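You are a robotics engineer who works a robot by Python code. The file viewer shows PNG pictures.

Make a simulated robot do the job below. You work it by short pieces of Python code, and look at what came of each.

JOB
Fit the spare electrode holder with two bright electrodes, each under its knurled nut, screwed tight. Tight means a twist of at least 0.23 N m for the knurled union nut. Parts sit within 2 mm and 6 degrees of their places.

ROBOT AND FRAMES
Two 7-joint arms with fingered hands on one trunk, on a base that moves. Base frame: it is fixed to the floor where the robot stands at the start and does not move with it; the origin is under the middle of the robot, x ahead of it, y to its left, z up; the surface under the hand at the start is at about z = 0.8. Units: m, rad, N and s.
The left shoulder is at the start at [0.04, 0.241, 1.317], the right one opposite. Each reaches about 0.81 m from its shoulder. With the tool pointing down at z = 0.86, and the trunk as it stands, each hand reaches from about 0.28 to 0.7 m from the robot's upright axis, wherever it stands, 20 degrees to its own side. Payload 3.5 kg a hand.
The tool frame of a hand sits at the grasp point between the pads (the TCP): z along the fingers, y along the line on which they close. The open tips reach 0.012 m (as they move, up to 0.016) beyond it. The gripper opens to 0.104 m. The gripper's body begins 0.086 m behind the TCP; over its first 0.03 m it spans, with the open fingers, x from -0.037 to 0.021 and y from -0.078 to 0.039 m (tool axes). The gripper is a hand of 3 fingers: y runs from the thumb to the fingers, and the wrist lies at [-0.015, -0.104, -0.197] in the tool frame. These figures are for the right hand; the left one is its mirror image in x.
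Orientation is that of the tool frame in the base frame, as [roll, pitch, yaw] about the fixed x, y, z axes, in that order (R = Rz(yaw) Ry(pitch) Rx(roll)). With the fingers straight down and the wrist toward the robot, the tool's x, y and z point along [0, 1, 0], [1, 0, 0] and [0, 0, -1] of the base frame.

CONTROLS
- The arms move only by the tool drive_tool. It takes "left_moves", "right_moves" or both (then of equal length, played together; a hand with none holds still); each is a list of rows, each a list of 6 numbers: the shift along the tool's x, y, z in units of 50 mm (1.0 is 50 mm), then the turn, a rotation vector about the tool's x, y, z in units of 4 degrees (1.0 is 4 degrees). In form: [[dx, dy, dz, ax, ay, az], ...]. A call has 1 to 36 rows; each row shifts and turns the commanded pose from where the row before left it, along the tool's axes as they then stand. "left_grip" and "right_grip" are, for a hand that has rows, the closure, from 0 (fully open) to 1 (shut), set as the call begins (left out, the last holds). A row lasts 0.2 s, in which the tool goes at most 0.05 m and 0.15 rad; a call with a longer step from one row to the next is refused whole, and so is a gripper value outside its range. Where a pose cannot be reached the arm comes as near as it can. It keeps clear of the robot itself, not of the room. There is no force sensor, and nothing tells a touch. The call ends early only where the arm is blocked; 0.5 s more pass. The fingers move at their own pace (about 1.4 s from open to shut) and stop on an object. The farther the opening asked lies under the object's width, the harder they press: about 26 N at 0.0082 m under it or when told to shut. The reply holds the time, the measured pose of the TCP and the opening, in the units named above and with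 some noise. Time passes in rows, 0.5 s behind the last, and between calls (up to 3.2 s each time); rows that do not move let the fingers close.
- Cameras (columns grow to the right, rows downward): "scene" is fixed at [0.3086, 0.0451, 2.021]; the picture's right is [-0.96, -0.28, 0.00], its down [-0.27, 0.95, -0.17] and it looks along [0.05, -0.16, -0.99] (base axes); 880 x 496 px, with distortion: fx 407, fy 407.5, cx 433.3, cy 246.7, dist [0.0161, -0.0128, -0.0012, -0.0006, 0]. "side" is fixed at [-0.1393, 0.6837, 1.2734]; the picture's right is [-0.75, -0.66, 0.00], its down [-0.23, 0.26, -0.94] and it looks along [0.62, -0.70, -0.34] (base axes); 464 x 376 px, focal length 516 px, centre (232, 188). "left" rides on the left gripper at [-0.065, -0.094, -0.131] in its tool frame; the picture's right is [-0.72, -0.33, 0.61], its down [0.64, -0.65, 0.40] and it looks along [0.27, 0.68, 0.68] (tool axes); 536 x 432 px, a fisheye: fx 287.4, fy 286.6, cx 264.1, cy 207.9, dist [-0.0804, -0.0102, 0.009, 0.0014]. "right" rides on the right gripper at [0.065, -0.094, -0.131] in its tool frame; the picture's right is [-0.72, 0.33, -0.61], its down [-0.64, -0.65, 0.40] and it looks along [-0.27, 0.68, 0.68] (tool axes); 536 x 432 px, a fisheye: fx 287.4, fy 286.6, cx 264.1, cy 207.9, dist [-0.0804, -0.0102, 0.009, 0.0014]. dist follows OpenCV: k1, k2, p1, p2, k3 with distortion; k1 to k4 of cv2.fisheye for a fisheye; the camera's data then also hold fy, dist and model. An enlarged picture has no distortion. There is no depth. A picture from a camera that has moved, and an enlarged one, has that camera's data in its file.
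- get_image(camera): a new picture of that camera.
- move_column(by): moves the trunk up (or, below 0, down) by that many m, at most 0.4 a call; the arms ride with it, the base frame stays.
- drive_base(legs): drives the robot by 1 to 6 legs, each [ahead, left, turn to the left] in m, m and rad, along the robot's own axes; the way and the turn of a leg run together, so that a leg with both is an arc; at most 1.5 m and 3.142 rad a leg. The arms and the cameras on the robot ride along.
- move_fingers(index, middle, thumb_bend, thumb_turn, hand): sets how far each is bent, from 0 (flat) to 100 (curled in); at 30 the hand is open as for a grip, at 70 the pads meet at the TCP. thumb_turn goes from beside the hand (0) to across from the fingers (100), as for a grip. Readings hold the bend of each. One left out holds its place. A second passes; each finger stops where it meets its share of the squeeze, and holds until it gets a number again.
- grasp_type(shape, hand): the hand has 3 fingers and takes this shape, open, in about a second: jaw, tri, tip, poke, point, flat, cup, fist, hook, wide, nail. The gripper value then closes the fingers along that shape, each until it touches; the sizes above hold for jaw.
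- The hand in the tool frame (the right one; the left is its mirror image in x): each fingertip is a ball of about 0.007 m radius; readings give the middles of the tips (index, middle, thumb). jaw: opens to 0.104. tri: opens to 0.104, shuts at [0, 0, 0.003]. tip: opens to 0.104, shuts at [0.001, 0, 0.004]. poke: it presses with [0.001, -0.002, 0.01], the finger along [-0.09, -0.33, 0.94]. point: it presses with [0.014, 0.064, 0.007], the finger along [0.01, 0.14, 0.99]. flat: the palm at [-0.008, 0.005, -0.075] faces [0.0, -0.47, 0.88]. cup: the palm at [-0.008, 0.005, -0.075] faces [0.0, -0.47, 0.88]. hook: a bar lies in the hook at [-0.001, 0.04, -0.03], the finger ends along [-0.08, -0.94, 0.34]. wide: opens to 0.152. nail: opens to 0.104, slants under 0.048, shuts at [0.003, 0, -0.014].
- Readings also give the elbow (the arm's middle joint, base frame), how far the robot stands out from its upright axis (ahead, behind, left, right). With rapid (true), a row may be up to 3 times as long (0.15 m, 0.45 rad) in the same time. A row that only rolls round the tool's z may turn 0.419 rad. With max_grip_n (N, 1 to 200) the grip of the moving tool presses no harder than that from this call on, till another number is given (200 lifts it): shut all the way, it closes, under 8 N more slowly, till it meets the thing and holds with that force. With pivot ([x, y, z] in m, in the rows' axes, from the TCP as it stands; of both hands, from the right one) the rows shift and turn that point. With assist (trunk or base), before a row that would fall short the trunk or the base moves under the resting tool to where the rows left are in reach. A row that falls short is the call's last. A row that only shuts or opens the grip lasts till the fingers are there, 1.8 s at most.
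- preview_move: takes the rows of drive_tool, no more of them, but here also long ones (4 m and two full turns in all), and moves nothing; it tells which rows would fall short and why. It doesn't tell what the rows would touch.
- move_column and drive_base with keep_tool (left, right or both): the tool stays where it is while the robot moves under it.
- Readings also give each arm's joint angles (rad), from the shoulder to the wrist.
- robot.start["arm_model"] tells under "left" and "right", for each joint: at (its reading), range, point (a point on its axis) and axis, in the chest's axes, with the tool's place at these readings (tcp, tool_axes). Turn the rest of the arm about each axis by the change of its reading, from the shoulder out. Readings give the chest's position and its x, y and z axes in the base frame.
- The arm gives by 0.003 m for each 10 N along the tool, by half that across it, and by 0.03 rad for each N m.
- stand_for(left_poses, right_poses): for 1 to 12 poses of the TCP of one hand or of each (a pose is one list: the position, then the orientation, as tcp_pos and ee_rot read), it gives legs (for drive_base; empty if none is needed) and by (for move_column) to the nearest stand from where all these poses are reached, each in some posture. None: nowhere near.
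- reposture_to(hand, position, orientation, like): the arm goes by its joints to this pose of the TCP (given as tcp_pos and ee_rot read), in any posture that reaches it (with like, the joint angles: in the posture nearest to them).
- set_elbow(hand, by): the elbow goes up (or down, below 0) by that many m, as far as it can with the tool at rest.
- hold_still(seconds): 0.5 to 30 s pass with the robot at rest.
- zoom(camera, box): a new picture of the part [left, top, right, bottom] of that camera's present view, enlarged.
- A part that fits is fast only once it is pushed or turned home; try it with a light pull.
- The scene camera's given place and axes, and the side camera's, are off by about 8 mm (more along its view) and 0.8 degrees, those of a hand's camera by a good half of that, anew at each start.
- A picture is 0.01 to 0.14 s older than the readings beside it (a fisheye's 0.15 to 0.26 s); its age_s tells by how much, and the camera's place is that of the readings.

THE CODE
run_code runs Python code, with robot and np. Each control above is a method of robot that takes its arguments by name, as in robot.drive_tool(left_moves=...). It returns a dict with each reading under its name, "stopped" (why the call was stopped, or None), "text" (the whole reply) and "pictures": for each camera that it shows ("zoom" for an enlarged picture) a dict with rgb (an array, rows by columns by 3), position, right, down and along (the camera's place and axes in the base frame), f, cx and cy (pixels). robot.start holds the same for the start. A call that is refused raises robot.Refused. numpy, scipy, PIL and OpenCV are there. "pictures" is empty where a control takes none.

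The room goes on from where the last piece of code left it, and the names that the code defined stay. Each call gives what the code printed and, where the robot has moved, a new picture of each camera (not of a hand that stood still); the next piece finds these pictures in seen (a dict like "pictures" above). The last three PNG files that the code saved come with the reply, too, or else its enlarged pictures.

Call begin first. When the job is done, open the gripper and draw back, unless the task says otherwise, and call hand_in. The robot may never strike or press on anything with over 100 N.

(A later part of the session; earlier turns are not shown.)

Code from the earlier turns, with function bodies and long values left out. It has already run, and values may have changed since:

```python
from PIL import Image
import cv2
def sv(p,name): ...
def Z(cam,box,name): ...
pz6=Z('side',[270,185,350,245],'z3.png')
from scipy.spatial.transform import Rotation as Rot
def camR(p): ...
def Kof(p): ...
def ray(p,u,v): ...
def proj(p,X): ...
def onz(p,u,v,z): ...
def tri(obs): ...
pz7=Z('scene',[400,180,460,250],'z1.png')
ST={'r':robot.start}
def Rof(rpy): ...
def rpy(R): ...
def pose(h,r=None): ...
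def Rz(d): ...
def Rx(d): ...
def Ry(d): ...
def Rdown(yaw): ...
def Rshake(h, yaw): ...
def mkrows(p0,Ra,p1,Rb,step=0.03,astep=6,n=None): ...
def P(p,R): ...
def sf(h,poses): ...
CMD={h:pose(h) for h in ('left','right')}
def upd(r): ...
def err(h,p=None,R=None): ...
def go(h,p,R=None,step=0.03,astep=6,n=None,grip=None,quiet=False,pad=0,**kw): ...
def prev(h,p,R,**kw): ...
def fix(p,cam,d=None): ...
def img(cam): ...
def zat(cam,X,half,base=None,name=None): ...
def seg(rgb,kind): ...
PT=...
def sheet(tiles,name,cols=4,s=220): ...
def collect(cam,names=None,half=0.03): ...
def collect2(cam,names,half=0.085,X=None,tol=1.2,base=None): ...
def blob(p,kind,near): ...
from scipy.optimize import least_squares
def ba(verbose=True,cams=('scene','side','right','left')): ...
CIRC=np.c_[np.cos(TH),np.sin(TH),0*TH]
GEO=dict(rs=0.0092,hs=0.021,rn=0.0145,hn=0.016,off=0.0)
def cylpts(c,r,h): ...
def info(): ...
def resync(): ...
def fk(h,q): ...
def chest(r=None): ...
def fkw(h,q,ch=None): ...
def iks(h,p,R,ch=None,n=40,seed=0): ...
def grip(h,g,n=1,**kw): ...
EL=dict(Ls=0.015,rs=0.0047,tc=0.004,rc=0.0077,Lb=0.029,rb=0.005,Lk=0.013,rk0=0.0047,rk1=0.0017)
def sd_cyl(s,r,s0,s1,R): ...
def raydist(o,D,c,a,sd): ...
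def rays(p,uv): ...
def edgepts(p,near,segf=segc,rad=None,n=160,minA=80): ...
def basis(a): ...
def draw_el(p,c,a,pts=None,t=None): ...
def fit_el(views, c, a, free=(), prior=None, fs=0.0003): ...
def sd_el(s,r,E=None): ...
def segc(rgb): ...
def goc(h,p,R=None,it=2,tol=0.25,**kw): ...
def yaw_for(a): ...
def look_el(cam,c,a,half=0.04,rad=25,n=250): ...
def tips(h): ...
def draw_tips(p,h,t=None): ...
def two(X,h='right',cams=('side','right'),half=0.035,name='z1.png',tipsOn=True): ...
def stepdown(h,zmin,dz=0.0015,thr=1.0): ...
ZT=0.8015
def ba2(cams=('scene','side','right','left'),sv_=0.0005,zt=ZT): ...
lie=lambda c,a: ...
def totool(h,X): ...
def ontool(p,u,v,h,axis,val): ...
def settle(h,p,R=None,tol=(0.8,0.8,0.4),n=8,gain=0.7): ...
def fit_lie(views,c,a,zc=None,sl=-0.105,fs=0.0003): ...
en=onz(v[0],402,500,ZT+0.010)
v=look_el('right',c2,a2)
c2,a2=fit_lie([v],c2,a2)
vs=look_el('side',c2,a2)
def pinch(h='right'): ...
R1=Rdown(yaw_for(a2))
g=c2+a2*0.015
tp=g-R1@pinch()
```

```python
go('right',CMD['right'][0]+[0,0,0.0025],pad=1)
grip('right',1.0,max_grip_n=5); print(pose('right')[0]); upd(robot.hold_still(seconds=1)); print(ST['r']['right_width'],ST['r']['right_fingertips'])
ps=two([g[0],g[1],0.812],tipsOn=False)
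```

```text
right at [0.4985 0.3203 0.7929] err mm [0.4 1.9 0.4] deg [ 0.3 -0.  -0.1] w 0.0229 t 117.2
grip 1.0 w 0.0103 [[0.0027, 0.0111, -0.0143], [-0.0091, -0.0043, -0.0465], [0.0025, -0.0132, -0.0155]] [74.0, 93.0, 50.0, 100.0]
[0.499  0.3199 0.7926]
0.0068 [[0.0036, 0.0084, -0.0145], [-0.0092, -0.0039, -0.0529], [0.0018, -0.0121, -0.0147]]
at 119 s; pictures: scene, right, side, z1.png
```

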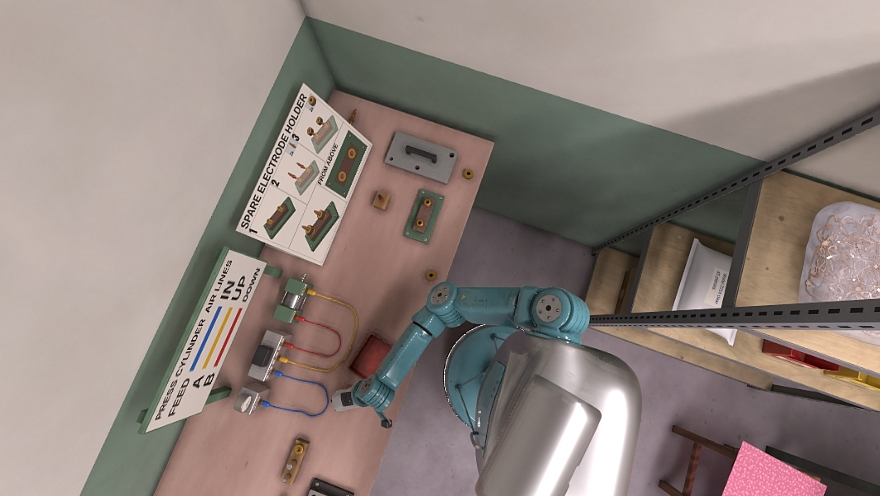

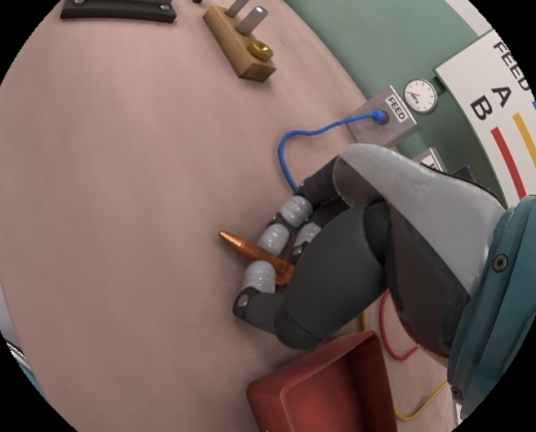

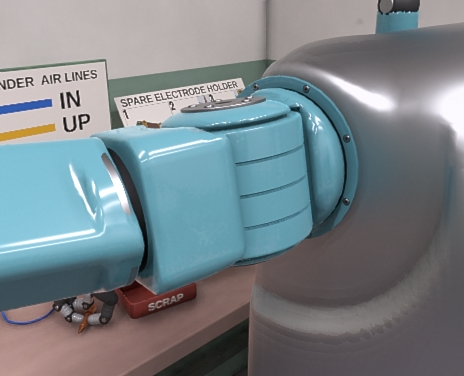

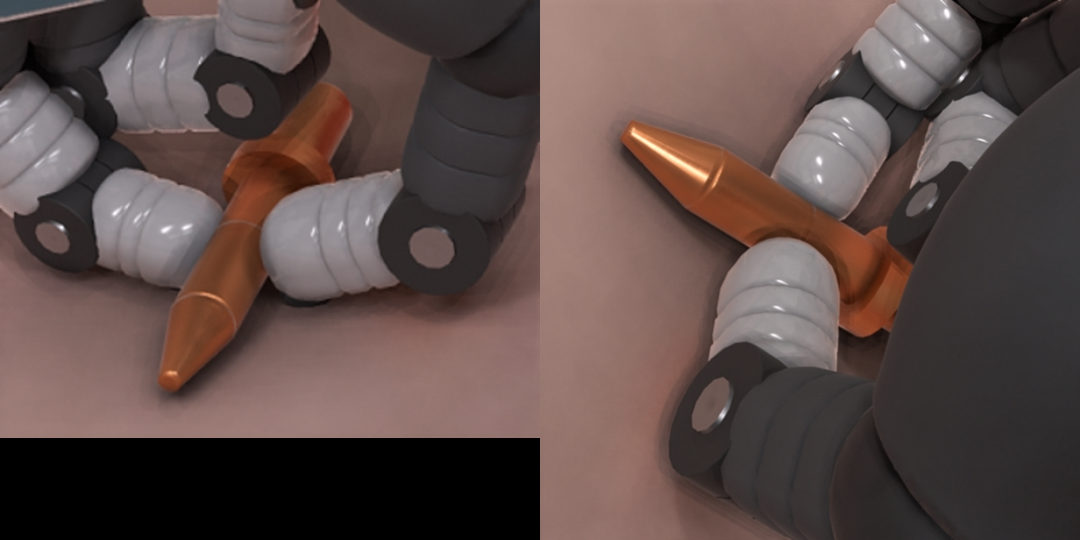

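```python
go('right',CMD['right'][0]+[0,0,0.016],step=0.006,pad=2); print(ST['r']['right_fingertips'])
ps=two([g[0],g[1],0.824],tipsOn=False,name='z1.png')
upd(robot.hold_still(seconds=5)); print(ST['r']['right_width'],ST['r']['right_fingertips'])
ps=two([g[0],g[1],0.824],tipsOn=False,name='z2.png')
```

```text
right at [0.4968 0.318  0.8074] err mm [-1.3 -0.4 -1.1] deg [ 0.   0.2 -0.2] w 0.0062 t 120.3
[[0.0036, 0.0084, -0.0145], [-0.0089, -0.0046, -0.0565], [0.0018, -0.0121, -0.0147]]
0.0064 [[0.0036, 0.0084, -0.0145], [-0.0086, -0.0029, -0.0576], [0.0031, -0.0121, -0.0163]]
at 125 s; pictures: scene, right, side, z1.png, z2.png
```

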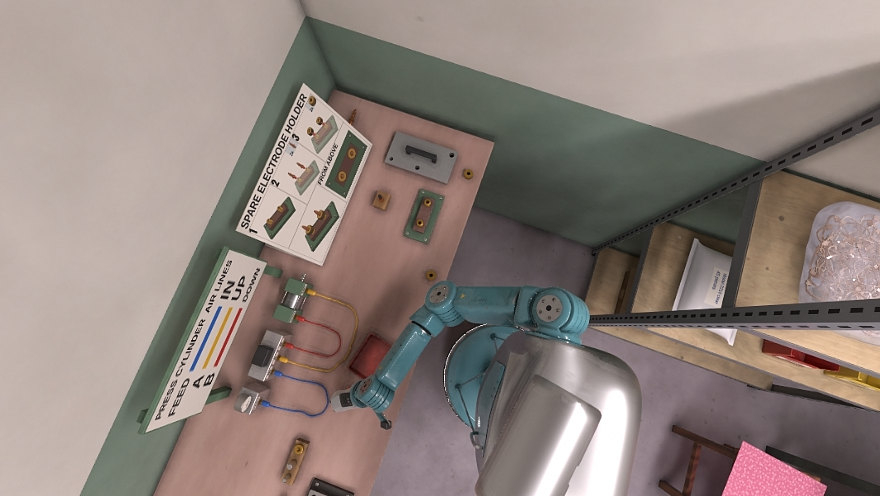

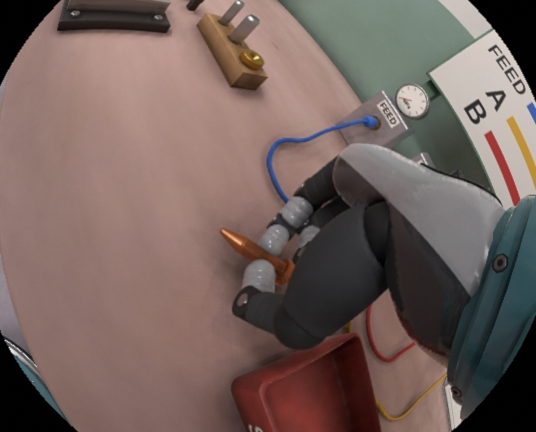

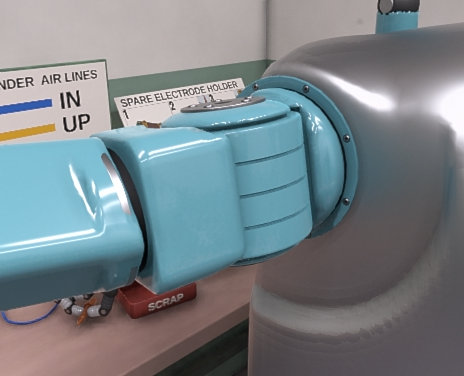

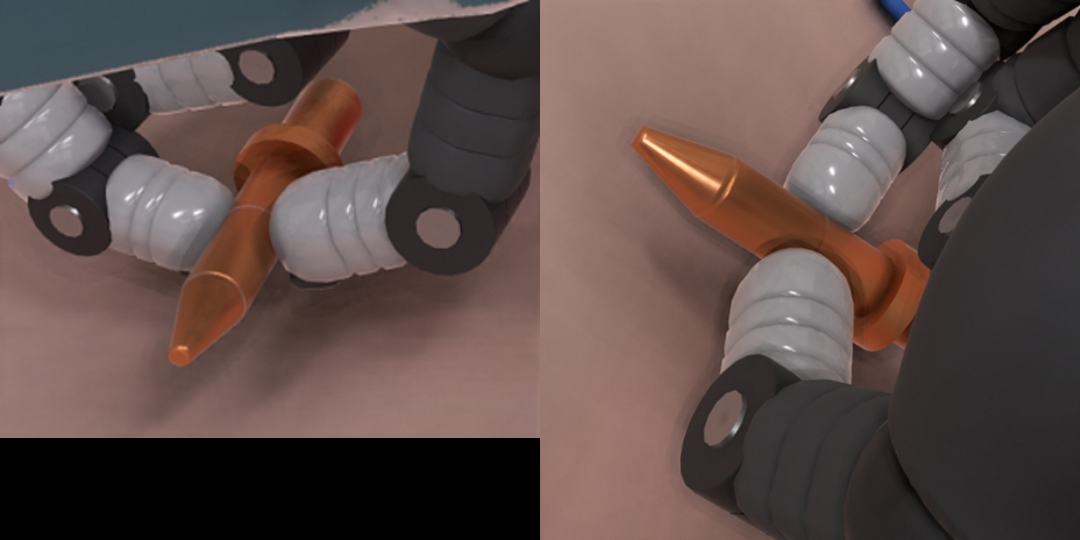

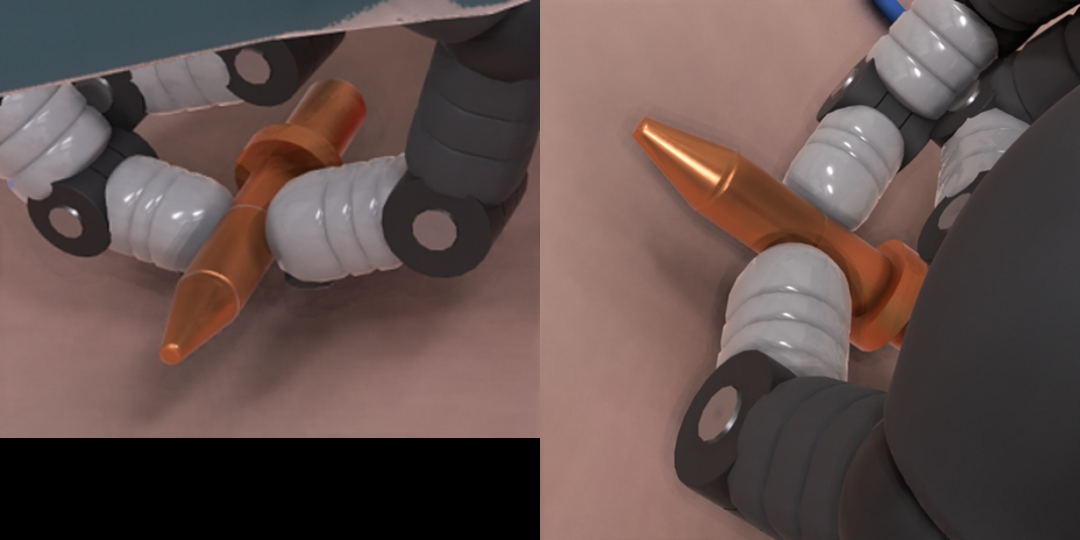

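```python
def not_hand(p,pts,k=5):
    a=p['rgb'].astype(float); mx=a.max(2); mn=a.min(2); gray=((mx-mn)<0.16*mx+3).astype(np.uint8)
    gray=cv2.morphologyEx(gray,cv2.MORPH_OPEN,np.ones((7,7),np.uint8))
    gray=cv2.dilate(gray,np.ones((2*k+1,2*k+1),np.uint8)); return pts[gray[pts[:,1].astype(int),pts[:,0].astype(int)]==0]
def inhand(h='right',extra=(),name='z1.png',ret=False):
    p,R=pose(h); c=p+R@IH[0]; a=R@IH[1]; V=[]
    for cam in (h,)+tuple(extra):
        v=look_el(cam,c,a,half=0.036)
        if v is not None: V.append((v[0],not_hand(v[0],v[1])))
    y=R@pinch(h)+p
    c,a,_=fit_el(V[:1],c,a,prior=lambda c,a:np.array([((c+a*((y-c)@a)-y)@R[:,2])/0.002]))
    IH[0]=(c-p)@R; IH[1]=a@R; print('in hand c',IH[0],'a',IH[1],'tips',ST['r'][h+'_fingertips'][0],ST['r'][h+'_fingertips'][2],'w',ST['r'][h+'_width'])
    sheet([draw_el(v[0],c,a,v[1]) for v in V],name,cols=len(V),s=540)
    return c,a
IH=[np.array([-0.012,-0.002,-0.015]),np.array([1.,0,0])]
inhand(extra=('side',))
upd(robot.hold_still(seconds=10))
inhand(extra=('side',),name='z2.png')
```

```text
fit c [0.5044 0.3077 0.8221] a [-0.5325  0.8436 -0.0685] median res mm 0.095
in hand c [-0.0127  0.0014 -0.0148] a [ 0.9964 -0.0475  0.0706] tips [0.0036, 0.0084, -0.0145] [0.0031, -0.0121, -0.0163] w 0.0064
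fit c [0.5036 0.3074 0.8223] a [-0.5505  0.8295 -0.094 ] median res mm 0.128
in hand c [-0.0126  0.0006 -0.0151] a [ 0.9929 -0.07    0.0962] tips [0.0038, 0.0081, -0.0128] [0.0027, -0.0122, -0.0145] w 0.0048
at 135 s; pictures: scene, side, z1.png, z2.png
```

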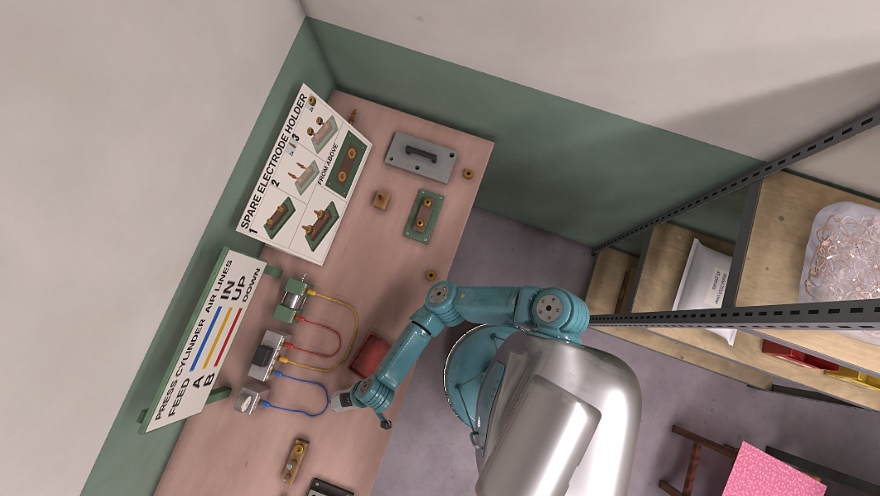

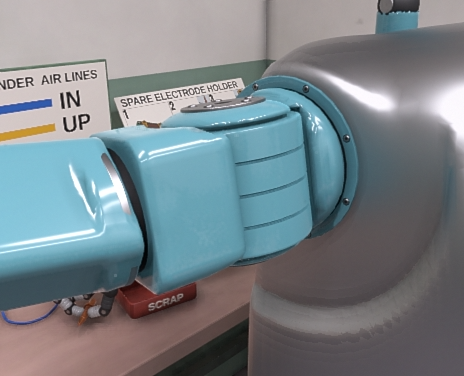

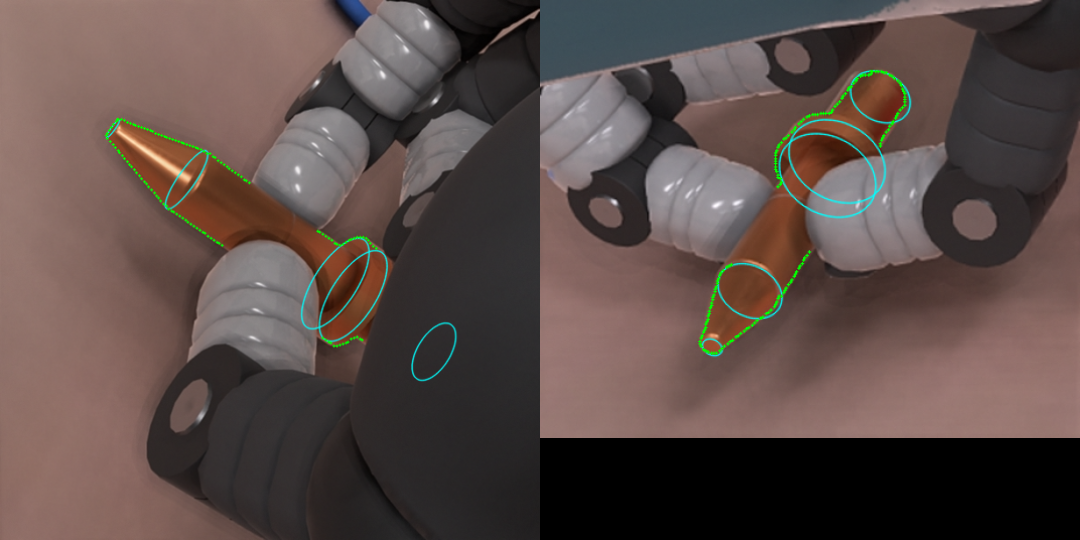

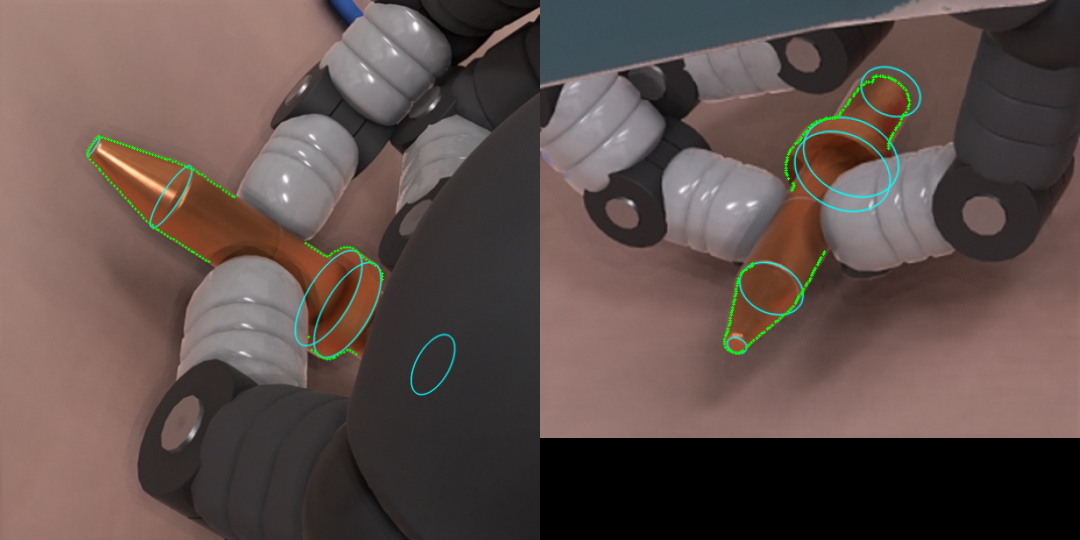

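```python
go('right',[0.497,0.318,0.87],step=0.015)
go('right',[0.50,0.09,0.87],Rdown(30),step=0.025)
r=upd(robot.drive_base(legs=[[0,-0.17,0]])); resync(); info()
for ps_ in (20,35,50):
    R=Rshake('right',ps_); print(ps_,prev('right',[0.48,-0.13,0.90],R))
    tp=PT['sL']+[0,0,0.009+0.022]-R@np.array([0.003,0,-0.015])
    so=iks('right',tp,R,n=12)
    for s in so[:4]: print('   ',s[0].round(2),s[1],round(s[2],2))
inhand()
```

```text
right at [0.4945 0.3179 0.8684] err mm [-2.5 -0.1 -1.6] deg [ 0.1  0.1 -0.2] w 0.0052 t 136.7
right at [0.4995 0.0917 0.8683] err mm [-0.5  1.7 -1.7] deg [ 0.3 -0.   0.1] w 0.0052 t 139.2
base [0.0032, 0.0287, -0.005] out [0.547, 0.24, 0.599, 0.478] chest [0.057, 0.0305, 1.1691] [0.1593 0.0002 0.9872] travel [-0.263, 0.491]
left [0.4218, 0.3933, 1.1502] [-3.136, 0.002, 1.743] elbow [0.1806, 0.5576, 1.172] q [1.562, 1.293, -0.641, 2.162, 1.408, -1.871, 0.88]
right [0.5004, -0.0809, 0.8685] [-3.141, -0.003, 2.094] elbow [0.2687, -0.3732, 0.9978] q [0.944, 0.651, -0.953, 2.014, 0.702, -1.314, 0.557]
20 every row is in reach
right fingertips at the last pose, as now bent (base frame): [[0.468, -0.142, 0.904], [0.424, -0.146, 0.891], [0.46, -0.123, 0.903]]
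    [-0.25  0.28 -0.31  2.04  1.68  0.69  0.02] [-0.0142 -0.2855  0.887 ] 0.48
    [ 0.77  0.87 -1.71  2.04 -0.96 -1.72 -2.73] [ 0.1968 -0.4233  0.9873] 0.27
    [ 0.6   0.88 -1.5   2.04 -1.03 -1.62 -2.8 ] [ 0.1695 -0.4241  0.9726] 0.21
    [-0.31 -0.29  0.11  2.04  0.87  0.09  0.49] [-0.028  -0.1261  0.8943] 0.11
35 every row is in reach
right fingertips at the last pose, as now bent (base frame): [[0.472, -0.144, 0.904], [0.43, -0.16, 0.891], [0.459, -0.128, 0.903]]
    [ 0.77  1.03 -1.72  2.04  2.04  1.41  0.54] [ 0.1761 -0.4546  1.0172] 0.47
    [-0.32  0.04  0.06  2.04  0.23  0.01  1.4 ] [-0.0367 -0.2246  0.8854] 0.44
    [ 0.84  1.03 -1.81  2.04 -1.08 -1.44 -2.58] [ 0.185  -0.4535  1.0218] 0.42
    [-0.32  0.06  0.05  2.04 -1.82 -0.02 -2.82] [-0.0368 -0.2301  0.8858] 0.18
50 every row is in reach
right fingertips at the last pose, as now bent (base frame): [[0.476, -0.145, 0.904], [0.44, -0.171, 0.891], [0.46, -0.133, 0.903]]
    [ 0.35  1.13 -1.18  1.98  1.74  0.91  0.71] [ 0.117  -0.4715  1.0182] 0.53
    [-0.09  0.94 -0.58  1.98  1.58  0.6   0.67] [ 0.0533 -0.4441  0.975 ] 0.53
    [-0.28  0.57 -0.15  1.98  1.11  0.19  0.91] [-0.0064 -0.3694  0.922 ] 0.53
    [-0.28  0.53 -0.12  1.98 -2.17 -0.15 -2.11] [-0.0099 -0.3608  0.9178] 0.53
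fit c [ 0.5055 -0.0912  0.8822] a [-0.5129  0.8545 -0.0819] median res mm 0.11
in hand c [-0.0115 -0.0007 -0.0137] a [ 0.9962 -0.0173  0.0849] tips [0.0044, 0.0076, -0.0138] [0.0027, -0.0122, -0.0145] w 0.0052
at 141 s; pictures: scene, right, left, side, z1.png
```

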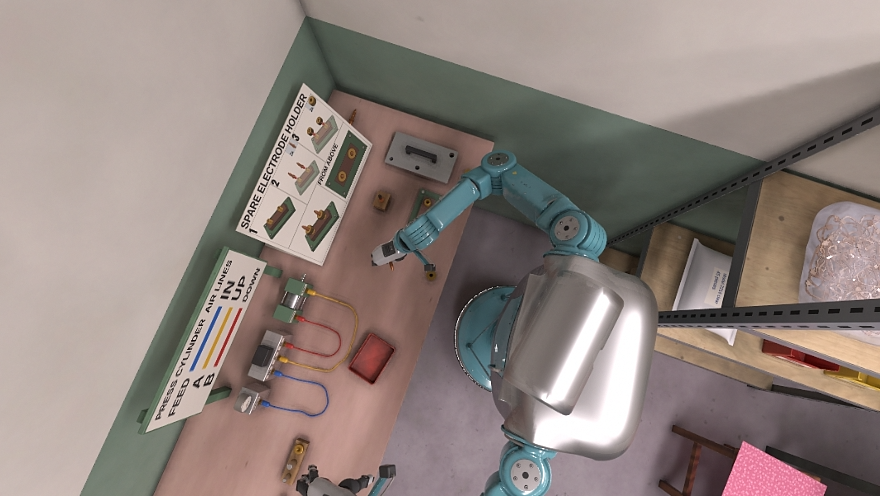

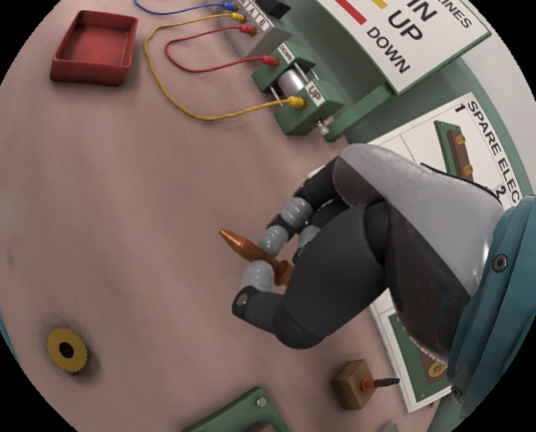

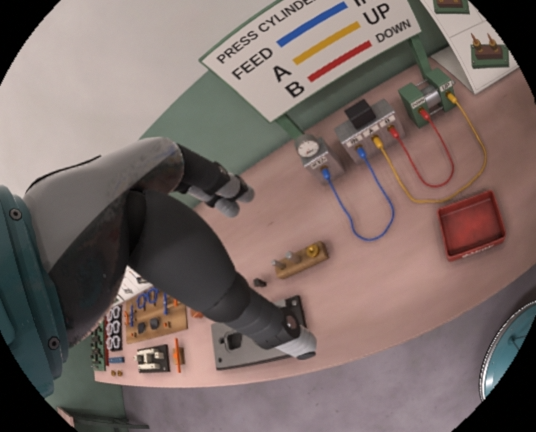

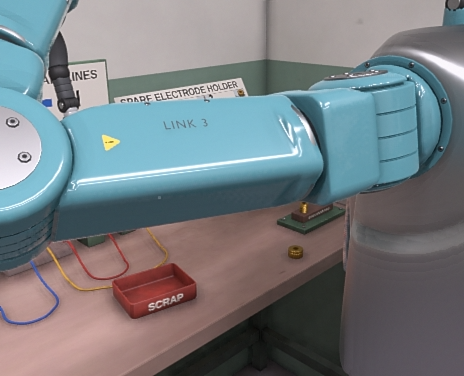

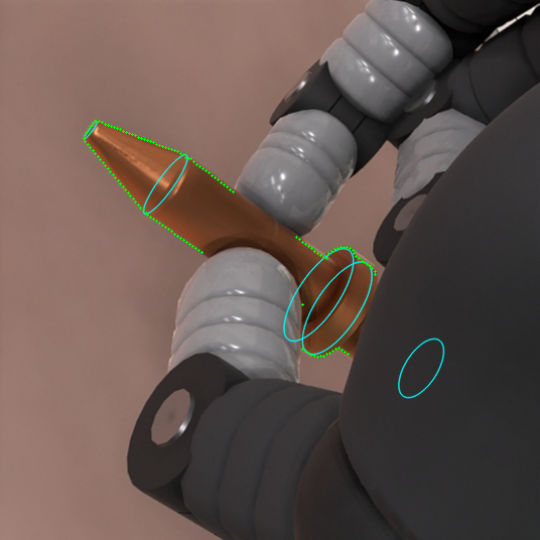

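```python
r=upd(robot.move_column(by=0.07)); resync(); info()
R=Rshake('right',35); print(prev('right',[0.48,-0.15,0.92],R))
p0,Ra=CMD['right']; rv=Rot.from_matrix(Ra.T@R).as_rotvec()
for f in (0.5,1.0):
    r=go('right',p0+(np.array([0.48,-0.15,0.92])-p0)*f,Ra@Rot.from_rotvec(rv*f).as_matrix(),astep=5); print(r['right_elbow'],r['stands out'],r['right_joint angles'])
    if r['stopped'] or r['stands out'][3]>0.54: break
inhand(extra=('side','scene'))
```

```text
base [0.0033, 0.0284, -0.005] out [0.547, 0.24, 0.587, 0.453] chest [0.0381, 0.0305, 1.2369] [ 0.1045 -0.0001  0.9945] travel [-0.333, 0.421]
left [0.4213, 0.3915, 1.2212] [-3.134, 0.004, 1.74] elbow [0.1898, 0.5389, 1.219] q [1.372, 1.155, -0.468, 2.096, 1.293, -1.976, 0.822]
right [0.4988, -0.0811, 0.9368] [-3.141, -0.004, 2.095] elbow [0.2471, -0.3491, 1.0436] q [0.808, 0.546, -0.799, 1.93, 0.672, -1.374, 0.412]
right hand would fall short: row 20 (row 20: the arm would meet the robot's body; short by 0.003 m and 0.087 rad; another posture of the arm reaches the last pose; with assist the robot looks for a place from which the rows are in reach)
right fingertips at the last pose, as now bent (base frame): [[0.474, -0.164, 0.926], [0.432, -0.179, 0.913], [0.461, -0.148, 0.925]]
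right at [ 0.4887 -0.1148  0.9291] err mm [-0.7  0.8  0.7] deg [-0.3 -0.2 -0.1] w 0.0052 t 145.6
[0.0753, -0.3539, 0.9678] [0.527, 0.24, 0.587, 0.455] [0.061, 0.522, -0.3, 2.093, 0.367, -0.628, 0.932]
right at [ 0.4804 -0.1461  0.9215] err mm [0.4 3.9 1.5] deg [-4.1  0.9  3.1] w 0.005 t 148.4
[-0.0175, -0.1907, 0.9436] [0.496, 0.24, 0.587, 0.296] [-0.241, -0.059, -0.033, 1.913, 0.326, -0.016, 1.108]
fit c [ 0.4678 -0.1576  0.9101] a [0.2834 0.1732 0.9432] median res mm 0.136
in hand c [-0.0124  0.0007 -0.0164] a [0.957  0.0841 0.2777] tips [0.0044, 0.0076, -0.0138] [0.0015, -0.0118, -0.0149] w 0.005
at 148 s; pictures: scene, right, left, side, z1.png
```

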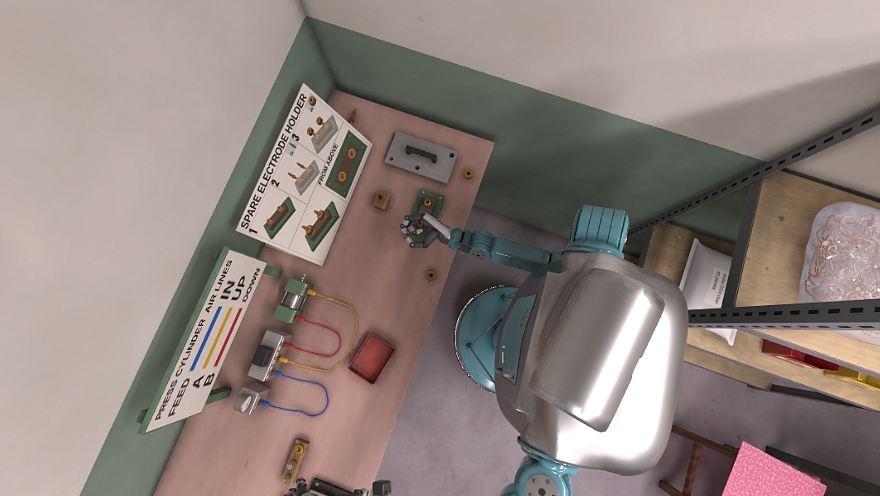

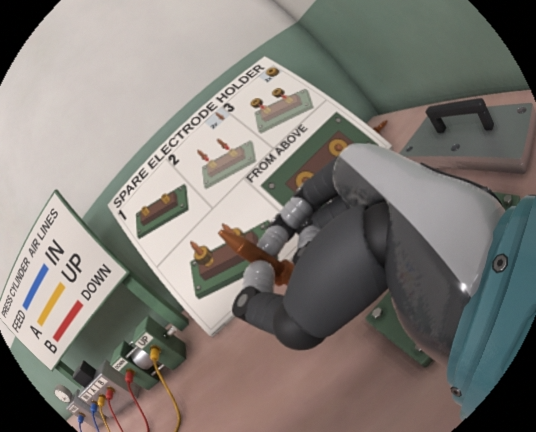

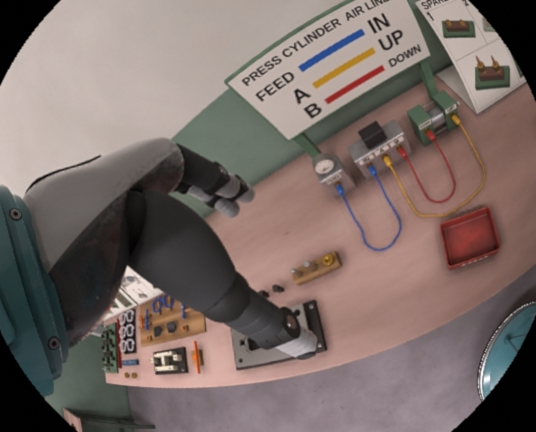

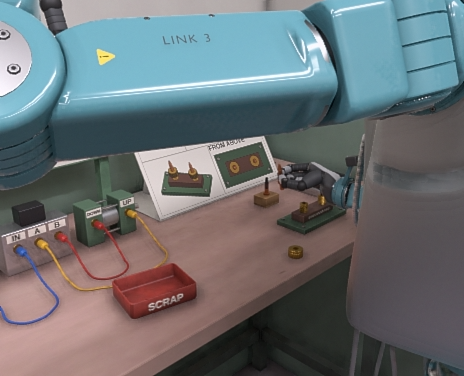

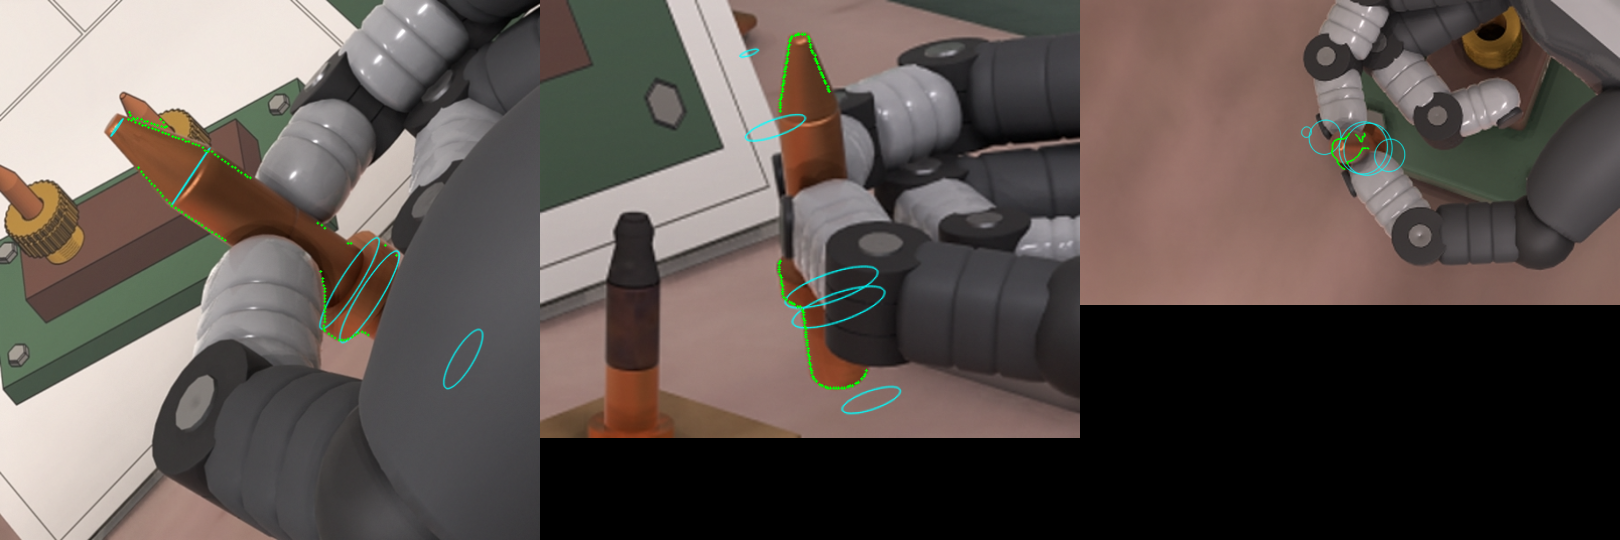

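```python
resync()
r=upd(robot.set_elbow(hand='right',by=0.04)); info(); resync()
IH=[np.array([-0.0115,-0.0007,-0.0137]),np.array([0.9962,-0.0173,0.0849])]
R=Rshake('right',40); ZS=PT['sL'][2]+GEO['hs']/2; print('socket top',ZS)
tp=np.array([PT['sL'][0],PT['sL'][1],ZS+0.0166+0.025])-R@IH[0]; print(tp)
t=prev('right',tp,R); print(t)
if 'every row' in t:
    go('right',tp,R,step=0.015,astep=3,pad=2); info()
```

```text
base [0.0032, 0.0284, -0.005] out [0.496, 0.24, 0.587, 0.296] chest [0.0376, 0.0306, 1.237] [0.104  0.     0.9946] travel [-0.333, 0.421]
left [0.422, 0.3923, 1.2202] [-3.134, 0.004, 1.74] elbow [0.1904, 0.544, 1.2197] q [1.374, 1.155, -0.468, 2.096, 1.295, -1.976, 0.822]
right [0.4805, -0.146, 0.9215] [2.425, -1.498, 1.382] elbow [-0.0175, -0.1907, 0.9436] q [-0.241, -0.059, -0.033, 1.913, 0.325, -0.016, 1.108]
socket top 0.8513477217330692
[ 0.4615 -0.2088  0.9044]
every row is in reach
right fingertips at the last pose, as now bent (base frame): [[0.456, -0.224, 0.909], [0.416, -0.243, 0.896], [0.443, -0.209, 0.906]]
right at [ 0.4613 -0.2088  0.9045] err mm [-0.2 -0.   0.1] deg [-0.  -0.1 -0.2] w 0.0051 t 150.4
base [0.0032, 0.0284, -0.005] out [0.496, 0.24, 0.588, 0.359] chest [0.0376, 0.0308, 1.237] [0.104  0.0002 0.9946] travel [-0.333, 0.421]
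left [0.422, 0.3927, 1.2201] [-3.134, 0.004, 1.74] elbow [0.1904, 0.544, 1.2197] q [1.374, 1.155, -0.468, 2.096, 1.295, -1.976, 0.822]
right [0.4613, -0.2088, 0.9045] [1.028, -1.569, 2.809] elbow [-0.0275, -0.2747, 0.952] q [-0.29, 0.215, -0.03, 1.854, 0.487, 0.129, 1.274]
at 150 s; pictures: scene, right, side
```

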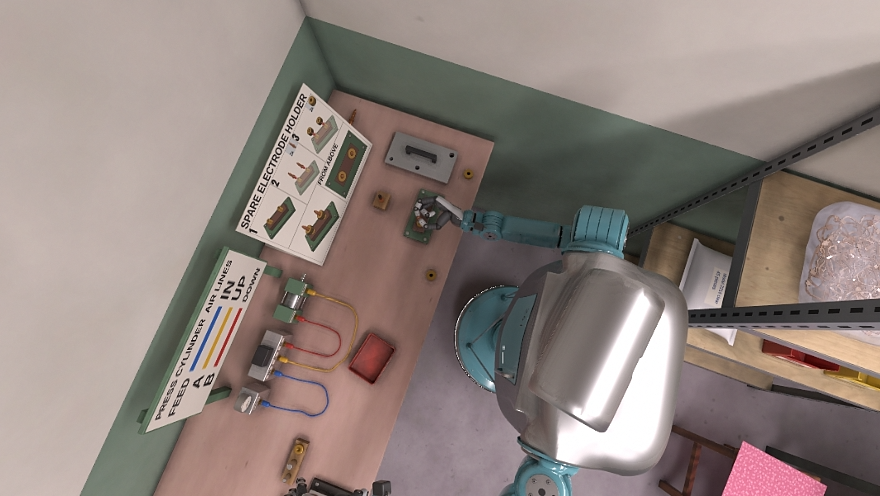

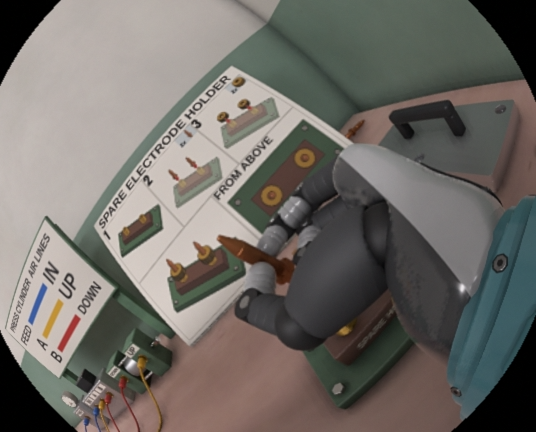

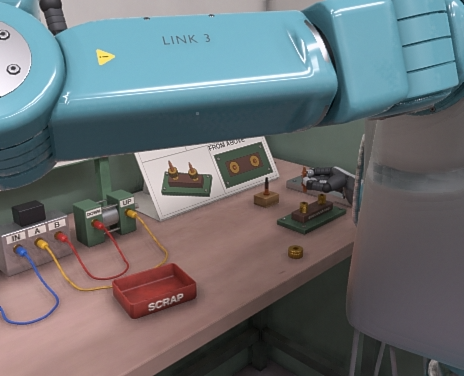

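```python
p,R=pose('right'); c=p+R@IH[0]; a=R@IH[1]
vs_=fix(zat('side',c-[0,0,0.005],0.06),'side'); vr_=fix(zat('right',c+a*0.015,0.036),'right'); vc_=fix(zat('scene',c+a*0.015,0.04),'scene')
def draw_sock(p,n,t):
    for dz in (GEO['hs']/2,):
        for r in (GEO['rs'],0.0052): cv2.polylines(t,[np.int32(proj(p,PT[n]+[0,0,dz]+r*CIRC)*8)],True,(255,0,255),1,cv2.LINE_AA,3)
    return t
for i,v in enumerate((vs_,vr_,vc_)): Image.fromarray(draw_sock(v,'sL',draw_el(v,c,a))).save(f'z{i+1}.png')
print(ST['r']['right_fingertips'])
```

```text
[[0.0044, 0.0076, -0.0138], [-0.0086, -0.0029, -0.0576], [0.0021, -0.0117, -0.0154]]
at 150 s; pictures: z1.png, z2.png, z3.png
```

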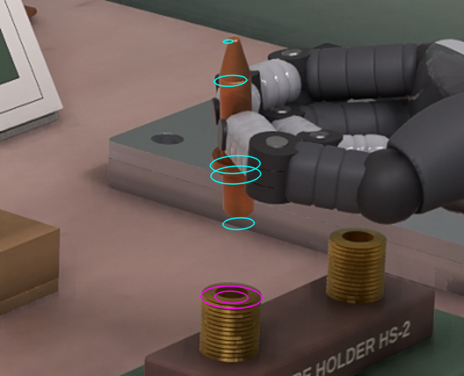

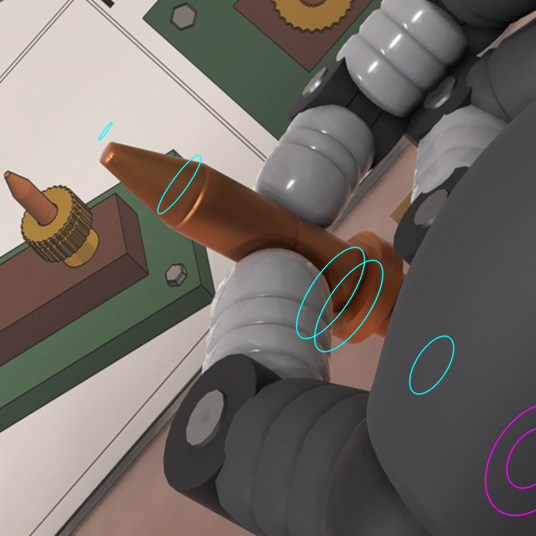

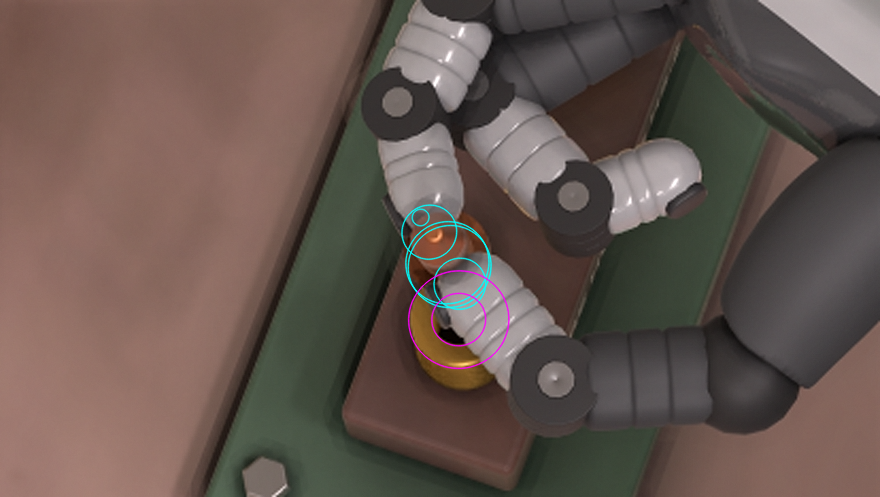

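```python
def crop_up(p,X,half,k=None,out=520):
    u,v=proj(p,X); hp=half*p['f']/((np.array(X)-p['position'])@p['along']); k=out/(2*hp)
    M=np.array([[k,0,-k*(u-hp)],[0,k,-k*(v-hp)]]); q=dict(p); q['rgb']=cv2.warpAffine(p['rgb'],M,(out,out),flags=cv2.INTER_CUBIC)
    q['f']=p['f']*k; q['cx']=k*(p['cx']-(u-hp)); q['cy']=k*(p['cy']-(v-hp)); return q
SK={n:PT[n]+[0,0,GEO['hs']/2+0.0008] for n in('sL','sR')}
def draw_sock(p,n,t):
    for r in (GEO['rs'],0.0053): cv2.polylines(t,[np.int32(proj(p,SK[n]+r*CIRC)*8)],True,(255,0,255),1,cv2.LINE_AA,3)
    return t
CR={(n,k):crop_up(fix(pp,k),SK[n],0.014) for n in('sL','sR') for k,pp in(('side',pz6),('scene',pz7))}
sheet([draw_sock(q,n,q['rgb'].copy()) for (n,k),q in CR.items()],'z1.png',cols=2,s=520)
def fit_multi(V,c,a,sig,fs=0.0003):
    u,v=basis(a); RY=[rays(p,uv) for p,uv in V]; n=len(V)
    def un(x):
        aa=a+x[3]/0.03*u+x[4]/0.03*v; return c+x[:3],aa/np.linalg.norm(aa),x[5:].reshape(n,3)
    def res(x):
        cc,aa,T=un(x); out=[]
        for (o,D),t in zip(RY,T):
            d=raydist(o,D,cc+t,aa,sd_el)/fs; d=np.sign(d)*np.sqrt(SC[0]**2*np.log1p((d/SC[0])**2)); out.append(d*np.sqrt(min(1,40/max(1,len(d)))))
        out.append((T/np.array(sig)[:,None]).ravel()); out.append(x[:5]/0.02); return np.concatenate(out)
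    x=np.zeros(5+3*n)
    for s_ in (6,1):
        SC=[s_]; s=least_squares(res,x,x_scale=0.001,max_nfev=40); x=s.x
    cc,aa,T=un(x); return cc,aa,T
def near_model(p,pts,c,a,tol):
    if len(pts)==0: return pts
    return pts[np.abs(raydist(*rays(p,pts),c,a,sd_el))<tol]
def meas(sock,h='right',name='z2.png',tol=0.004):
    p,R=pose(h); c=p+R@IH[0]; a=R@IH[1]; V=[]
    for cam,half in ((h,0.036),('side',0.045),('scene',0.03)):
        v=look_el(cam,c,a,half=half); V.append((v[0],near_model(v[0],not_hand(v[0],v[1],3),c,a,tol)))
    c,a,T=fit_multi(V,c,a,[0.002,0.0001,0.0001])
    IH[0]=(c-p)@R; IH[1]=a@R; end=c-a*EL['Ls']
    print('end-socket mm',((end-SK[sock])*1000).round(1),'tilt deg',np.degrees(a[:2]).round(1),'IH',IH[0],IH[1],'handT',(T[0]*1000).round(1),'w',ST['r'][h+'_width'])
    tl=[draw_sock(v[0],sock,draw_el(v[0],c+t,a,v[1])) for v,t in zip(V,T)]; tl[2]=tl[2][:,190:690]
    sheet(tl,name,cols=3,s=520); return c,a
c,a=meas('sL')
```

```text
end-socket mm [ 1.  -4.7 26.9] tilt deg [-3.  10.5] IH [-0.0091  0.0007 -0.0145] [ 0.9817 -0.1732  0.0788] handT [ 0.7 -1.8 -4.3] w 0.0051
at 150 s; pictures: z1.png, z2.png
```

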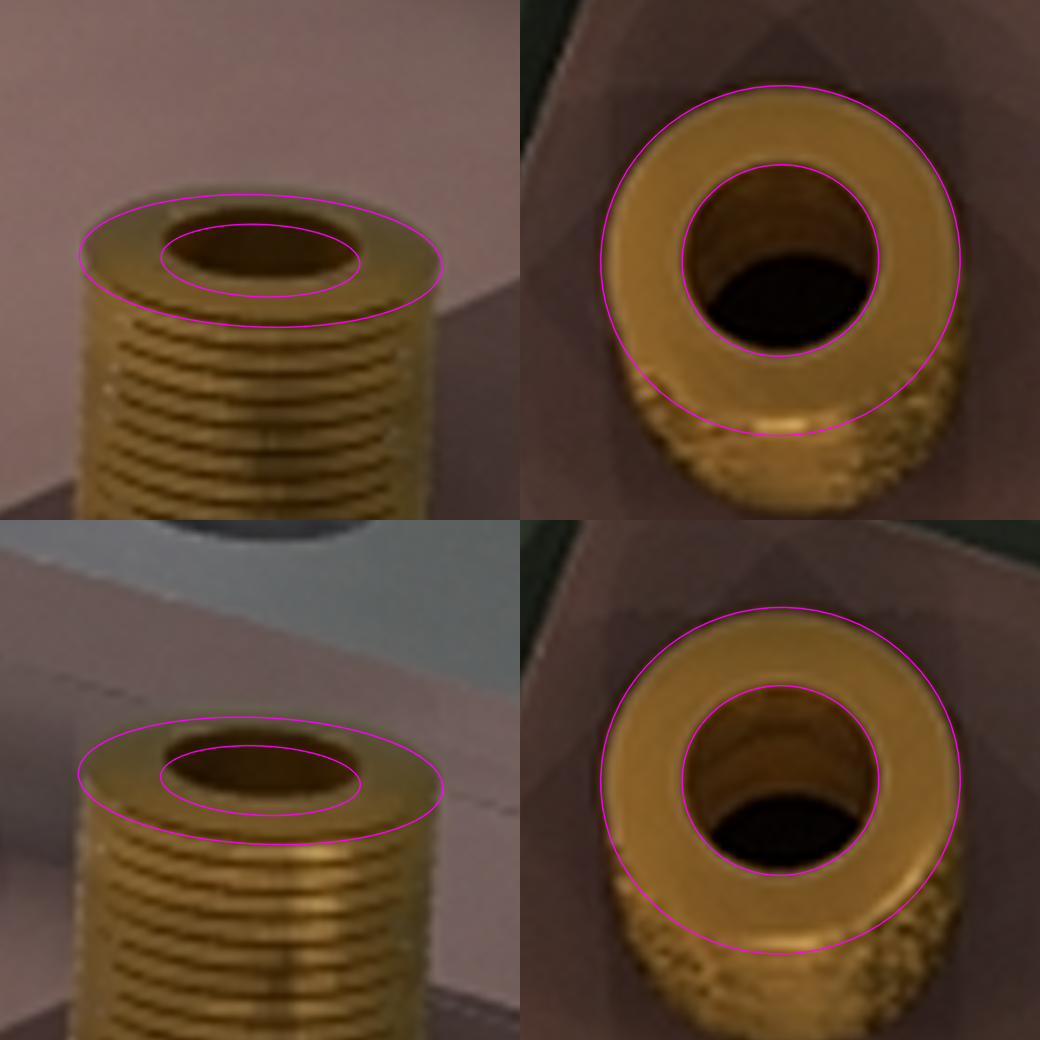

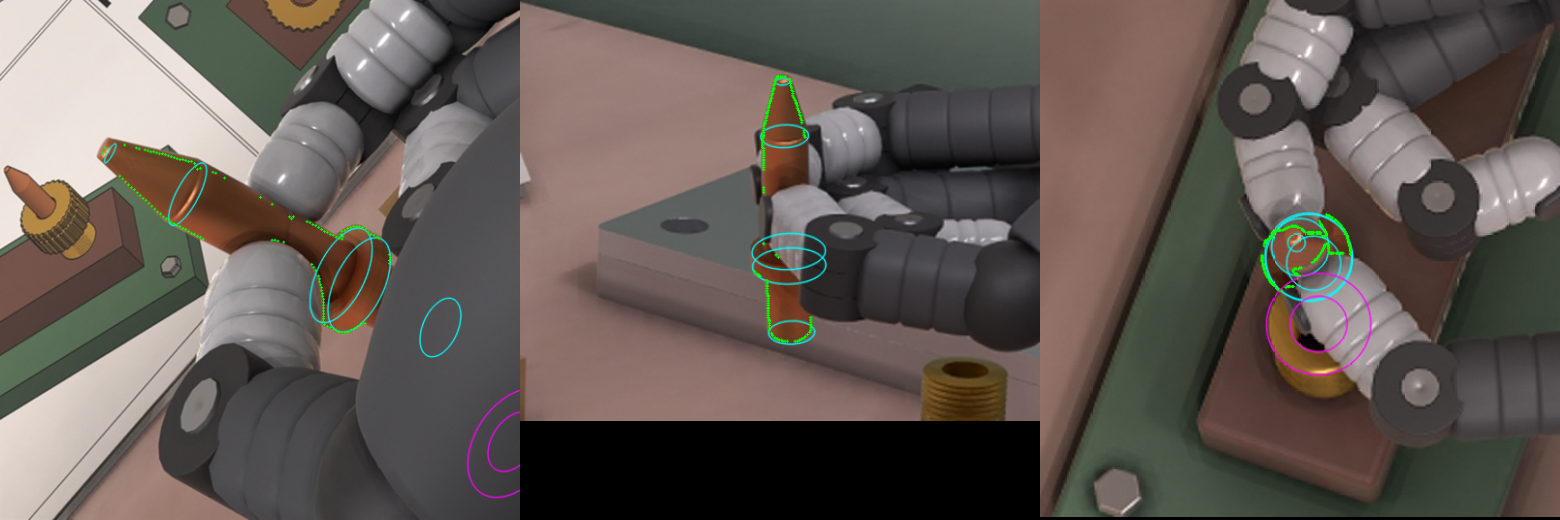

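```python
for n in SK: SK[n]=SK[n]+[0,0,0.001]
va=fix(zat('side',c+a*0.005,0.035),'side'); vb=fix(zat('scene',c+a*0.015,0.025),'scene'); vr=fix(zat('right',c+a*0.015,0.036),'right')
vh=fix(zat('right',(PT['b1']+PT['sL'])/2,0.05),'right'); th=vh['rgb'].copy()
for n in ('b1','b2'): cv2.circle(th,tuple(np.int32(proj(vh,PT[n]))),4,(255,0,255),1)
for dz in (-1,1): cv2.polylines(th,[np.int32(proj(vh,PT['sL']+[0,0,dz*0.0095]+GEO['rs']*CIRC)*8)],True,(255,0,255),1,cv2.LINE_AA,3)
Image.fromarray(cv2.resize(draw_tips(va,'right'),None,fx=2,fy=2,interpolation=cv2.INTER_CUBIC)).save('z1.png'); Image.fromarray(draw_tips(vb,'right')).save('z2.png'); sheet([draw_tips(vr,'right'),th],'z3.png',cols=2,s=536)
```

```text
at 150 s; pictures: z1.png, z2.png, z3.png
```

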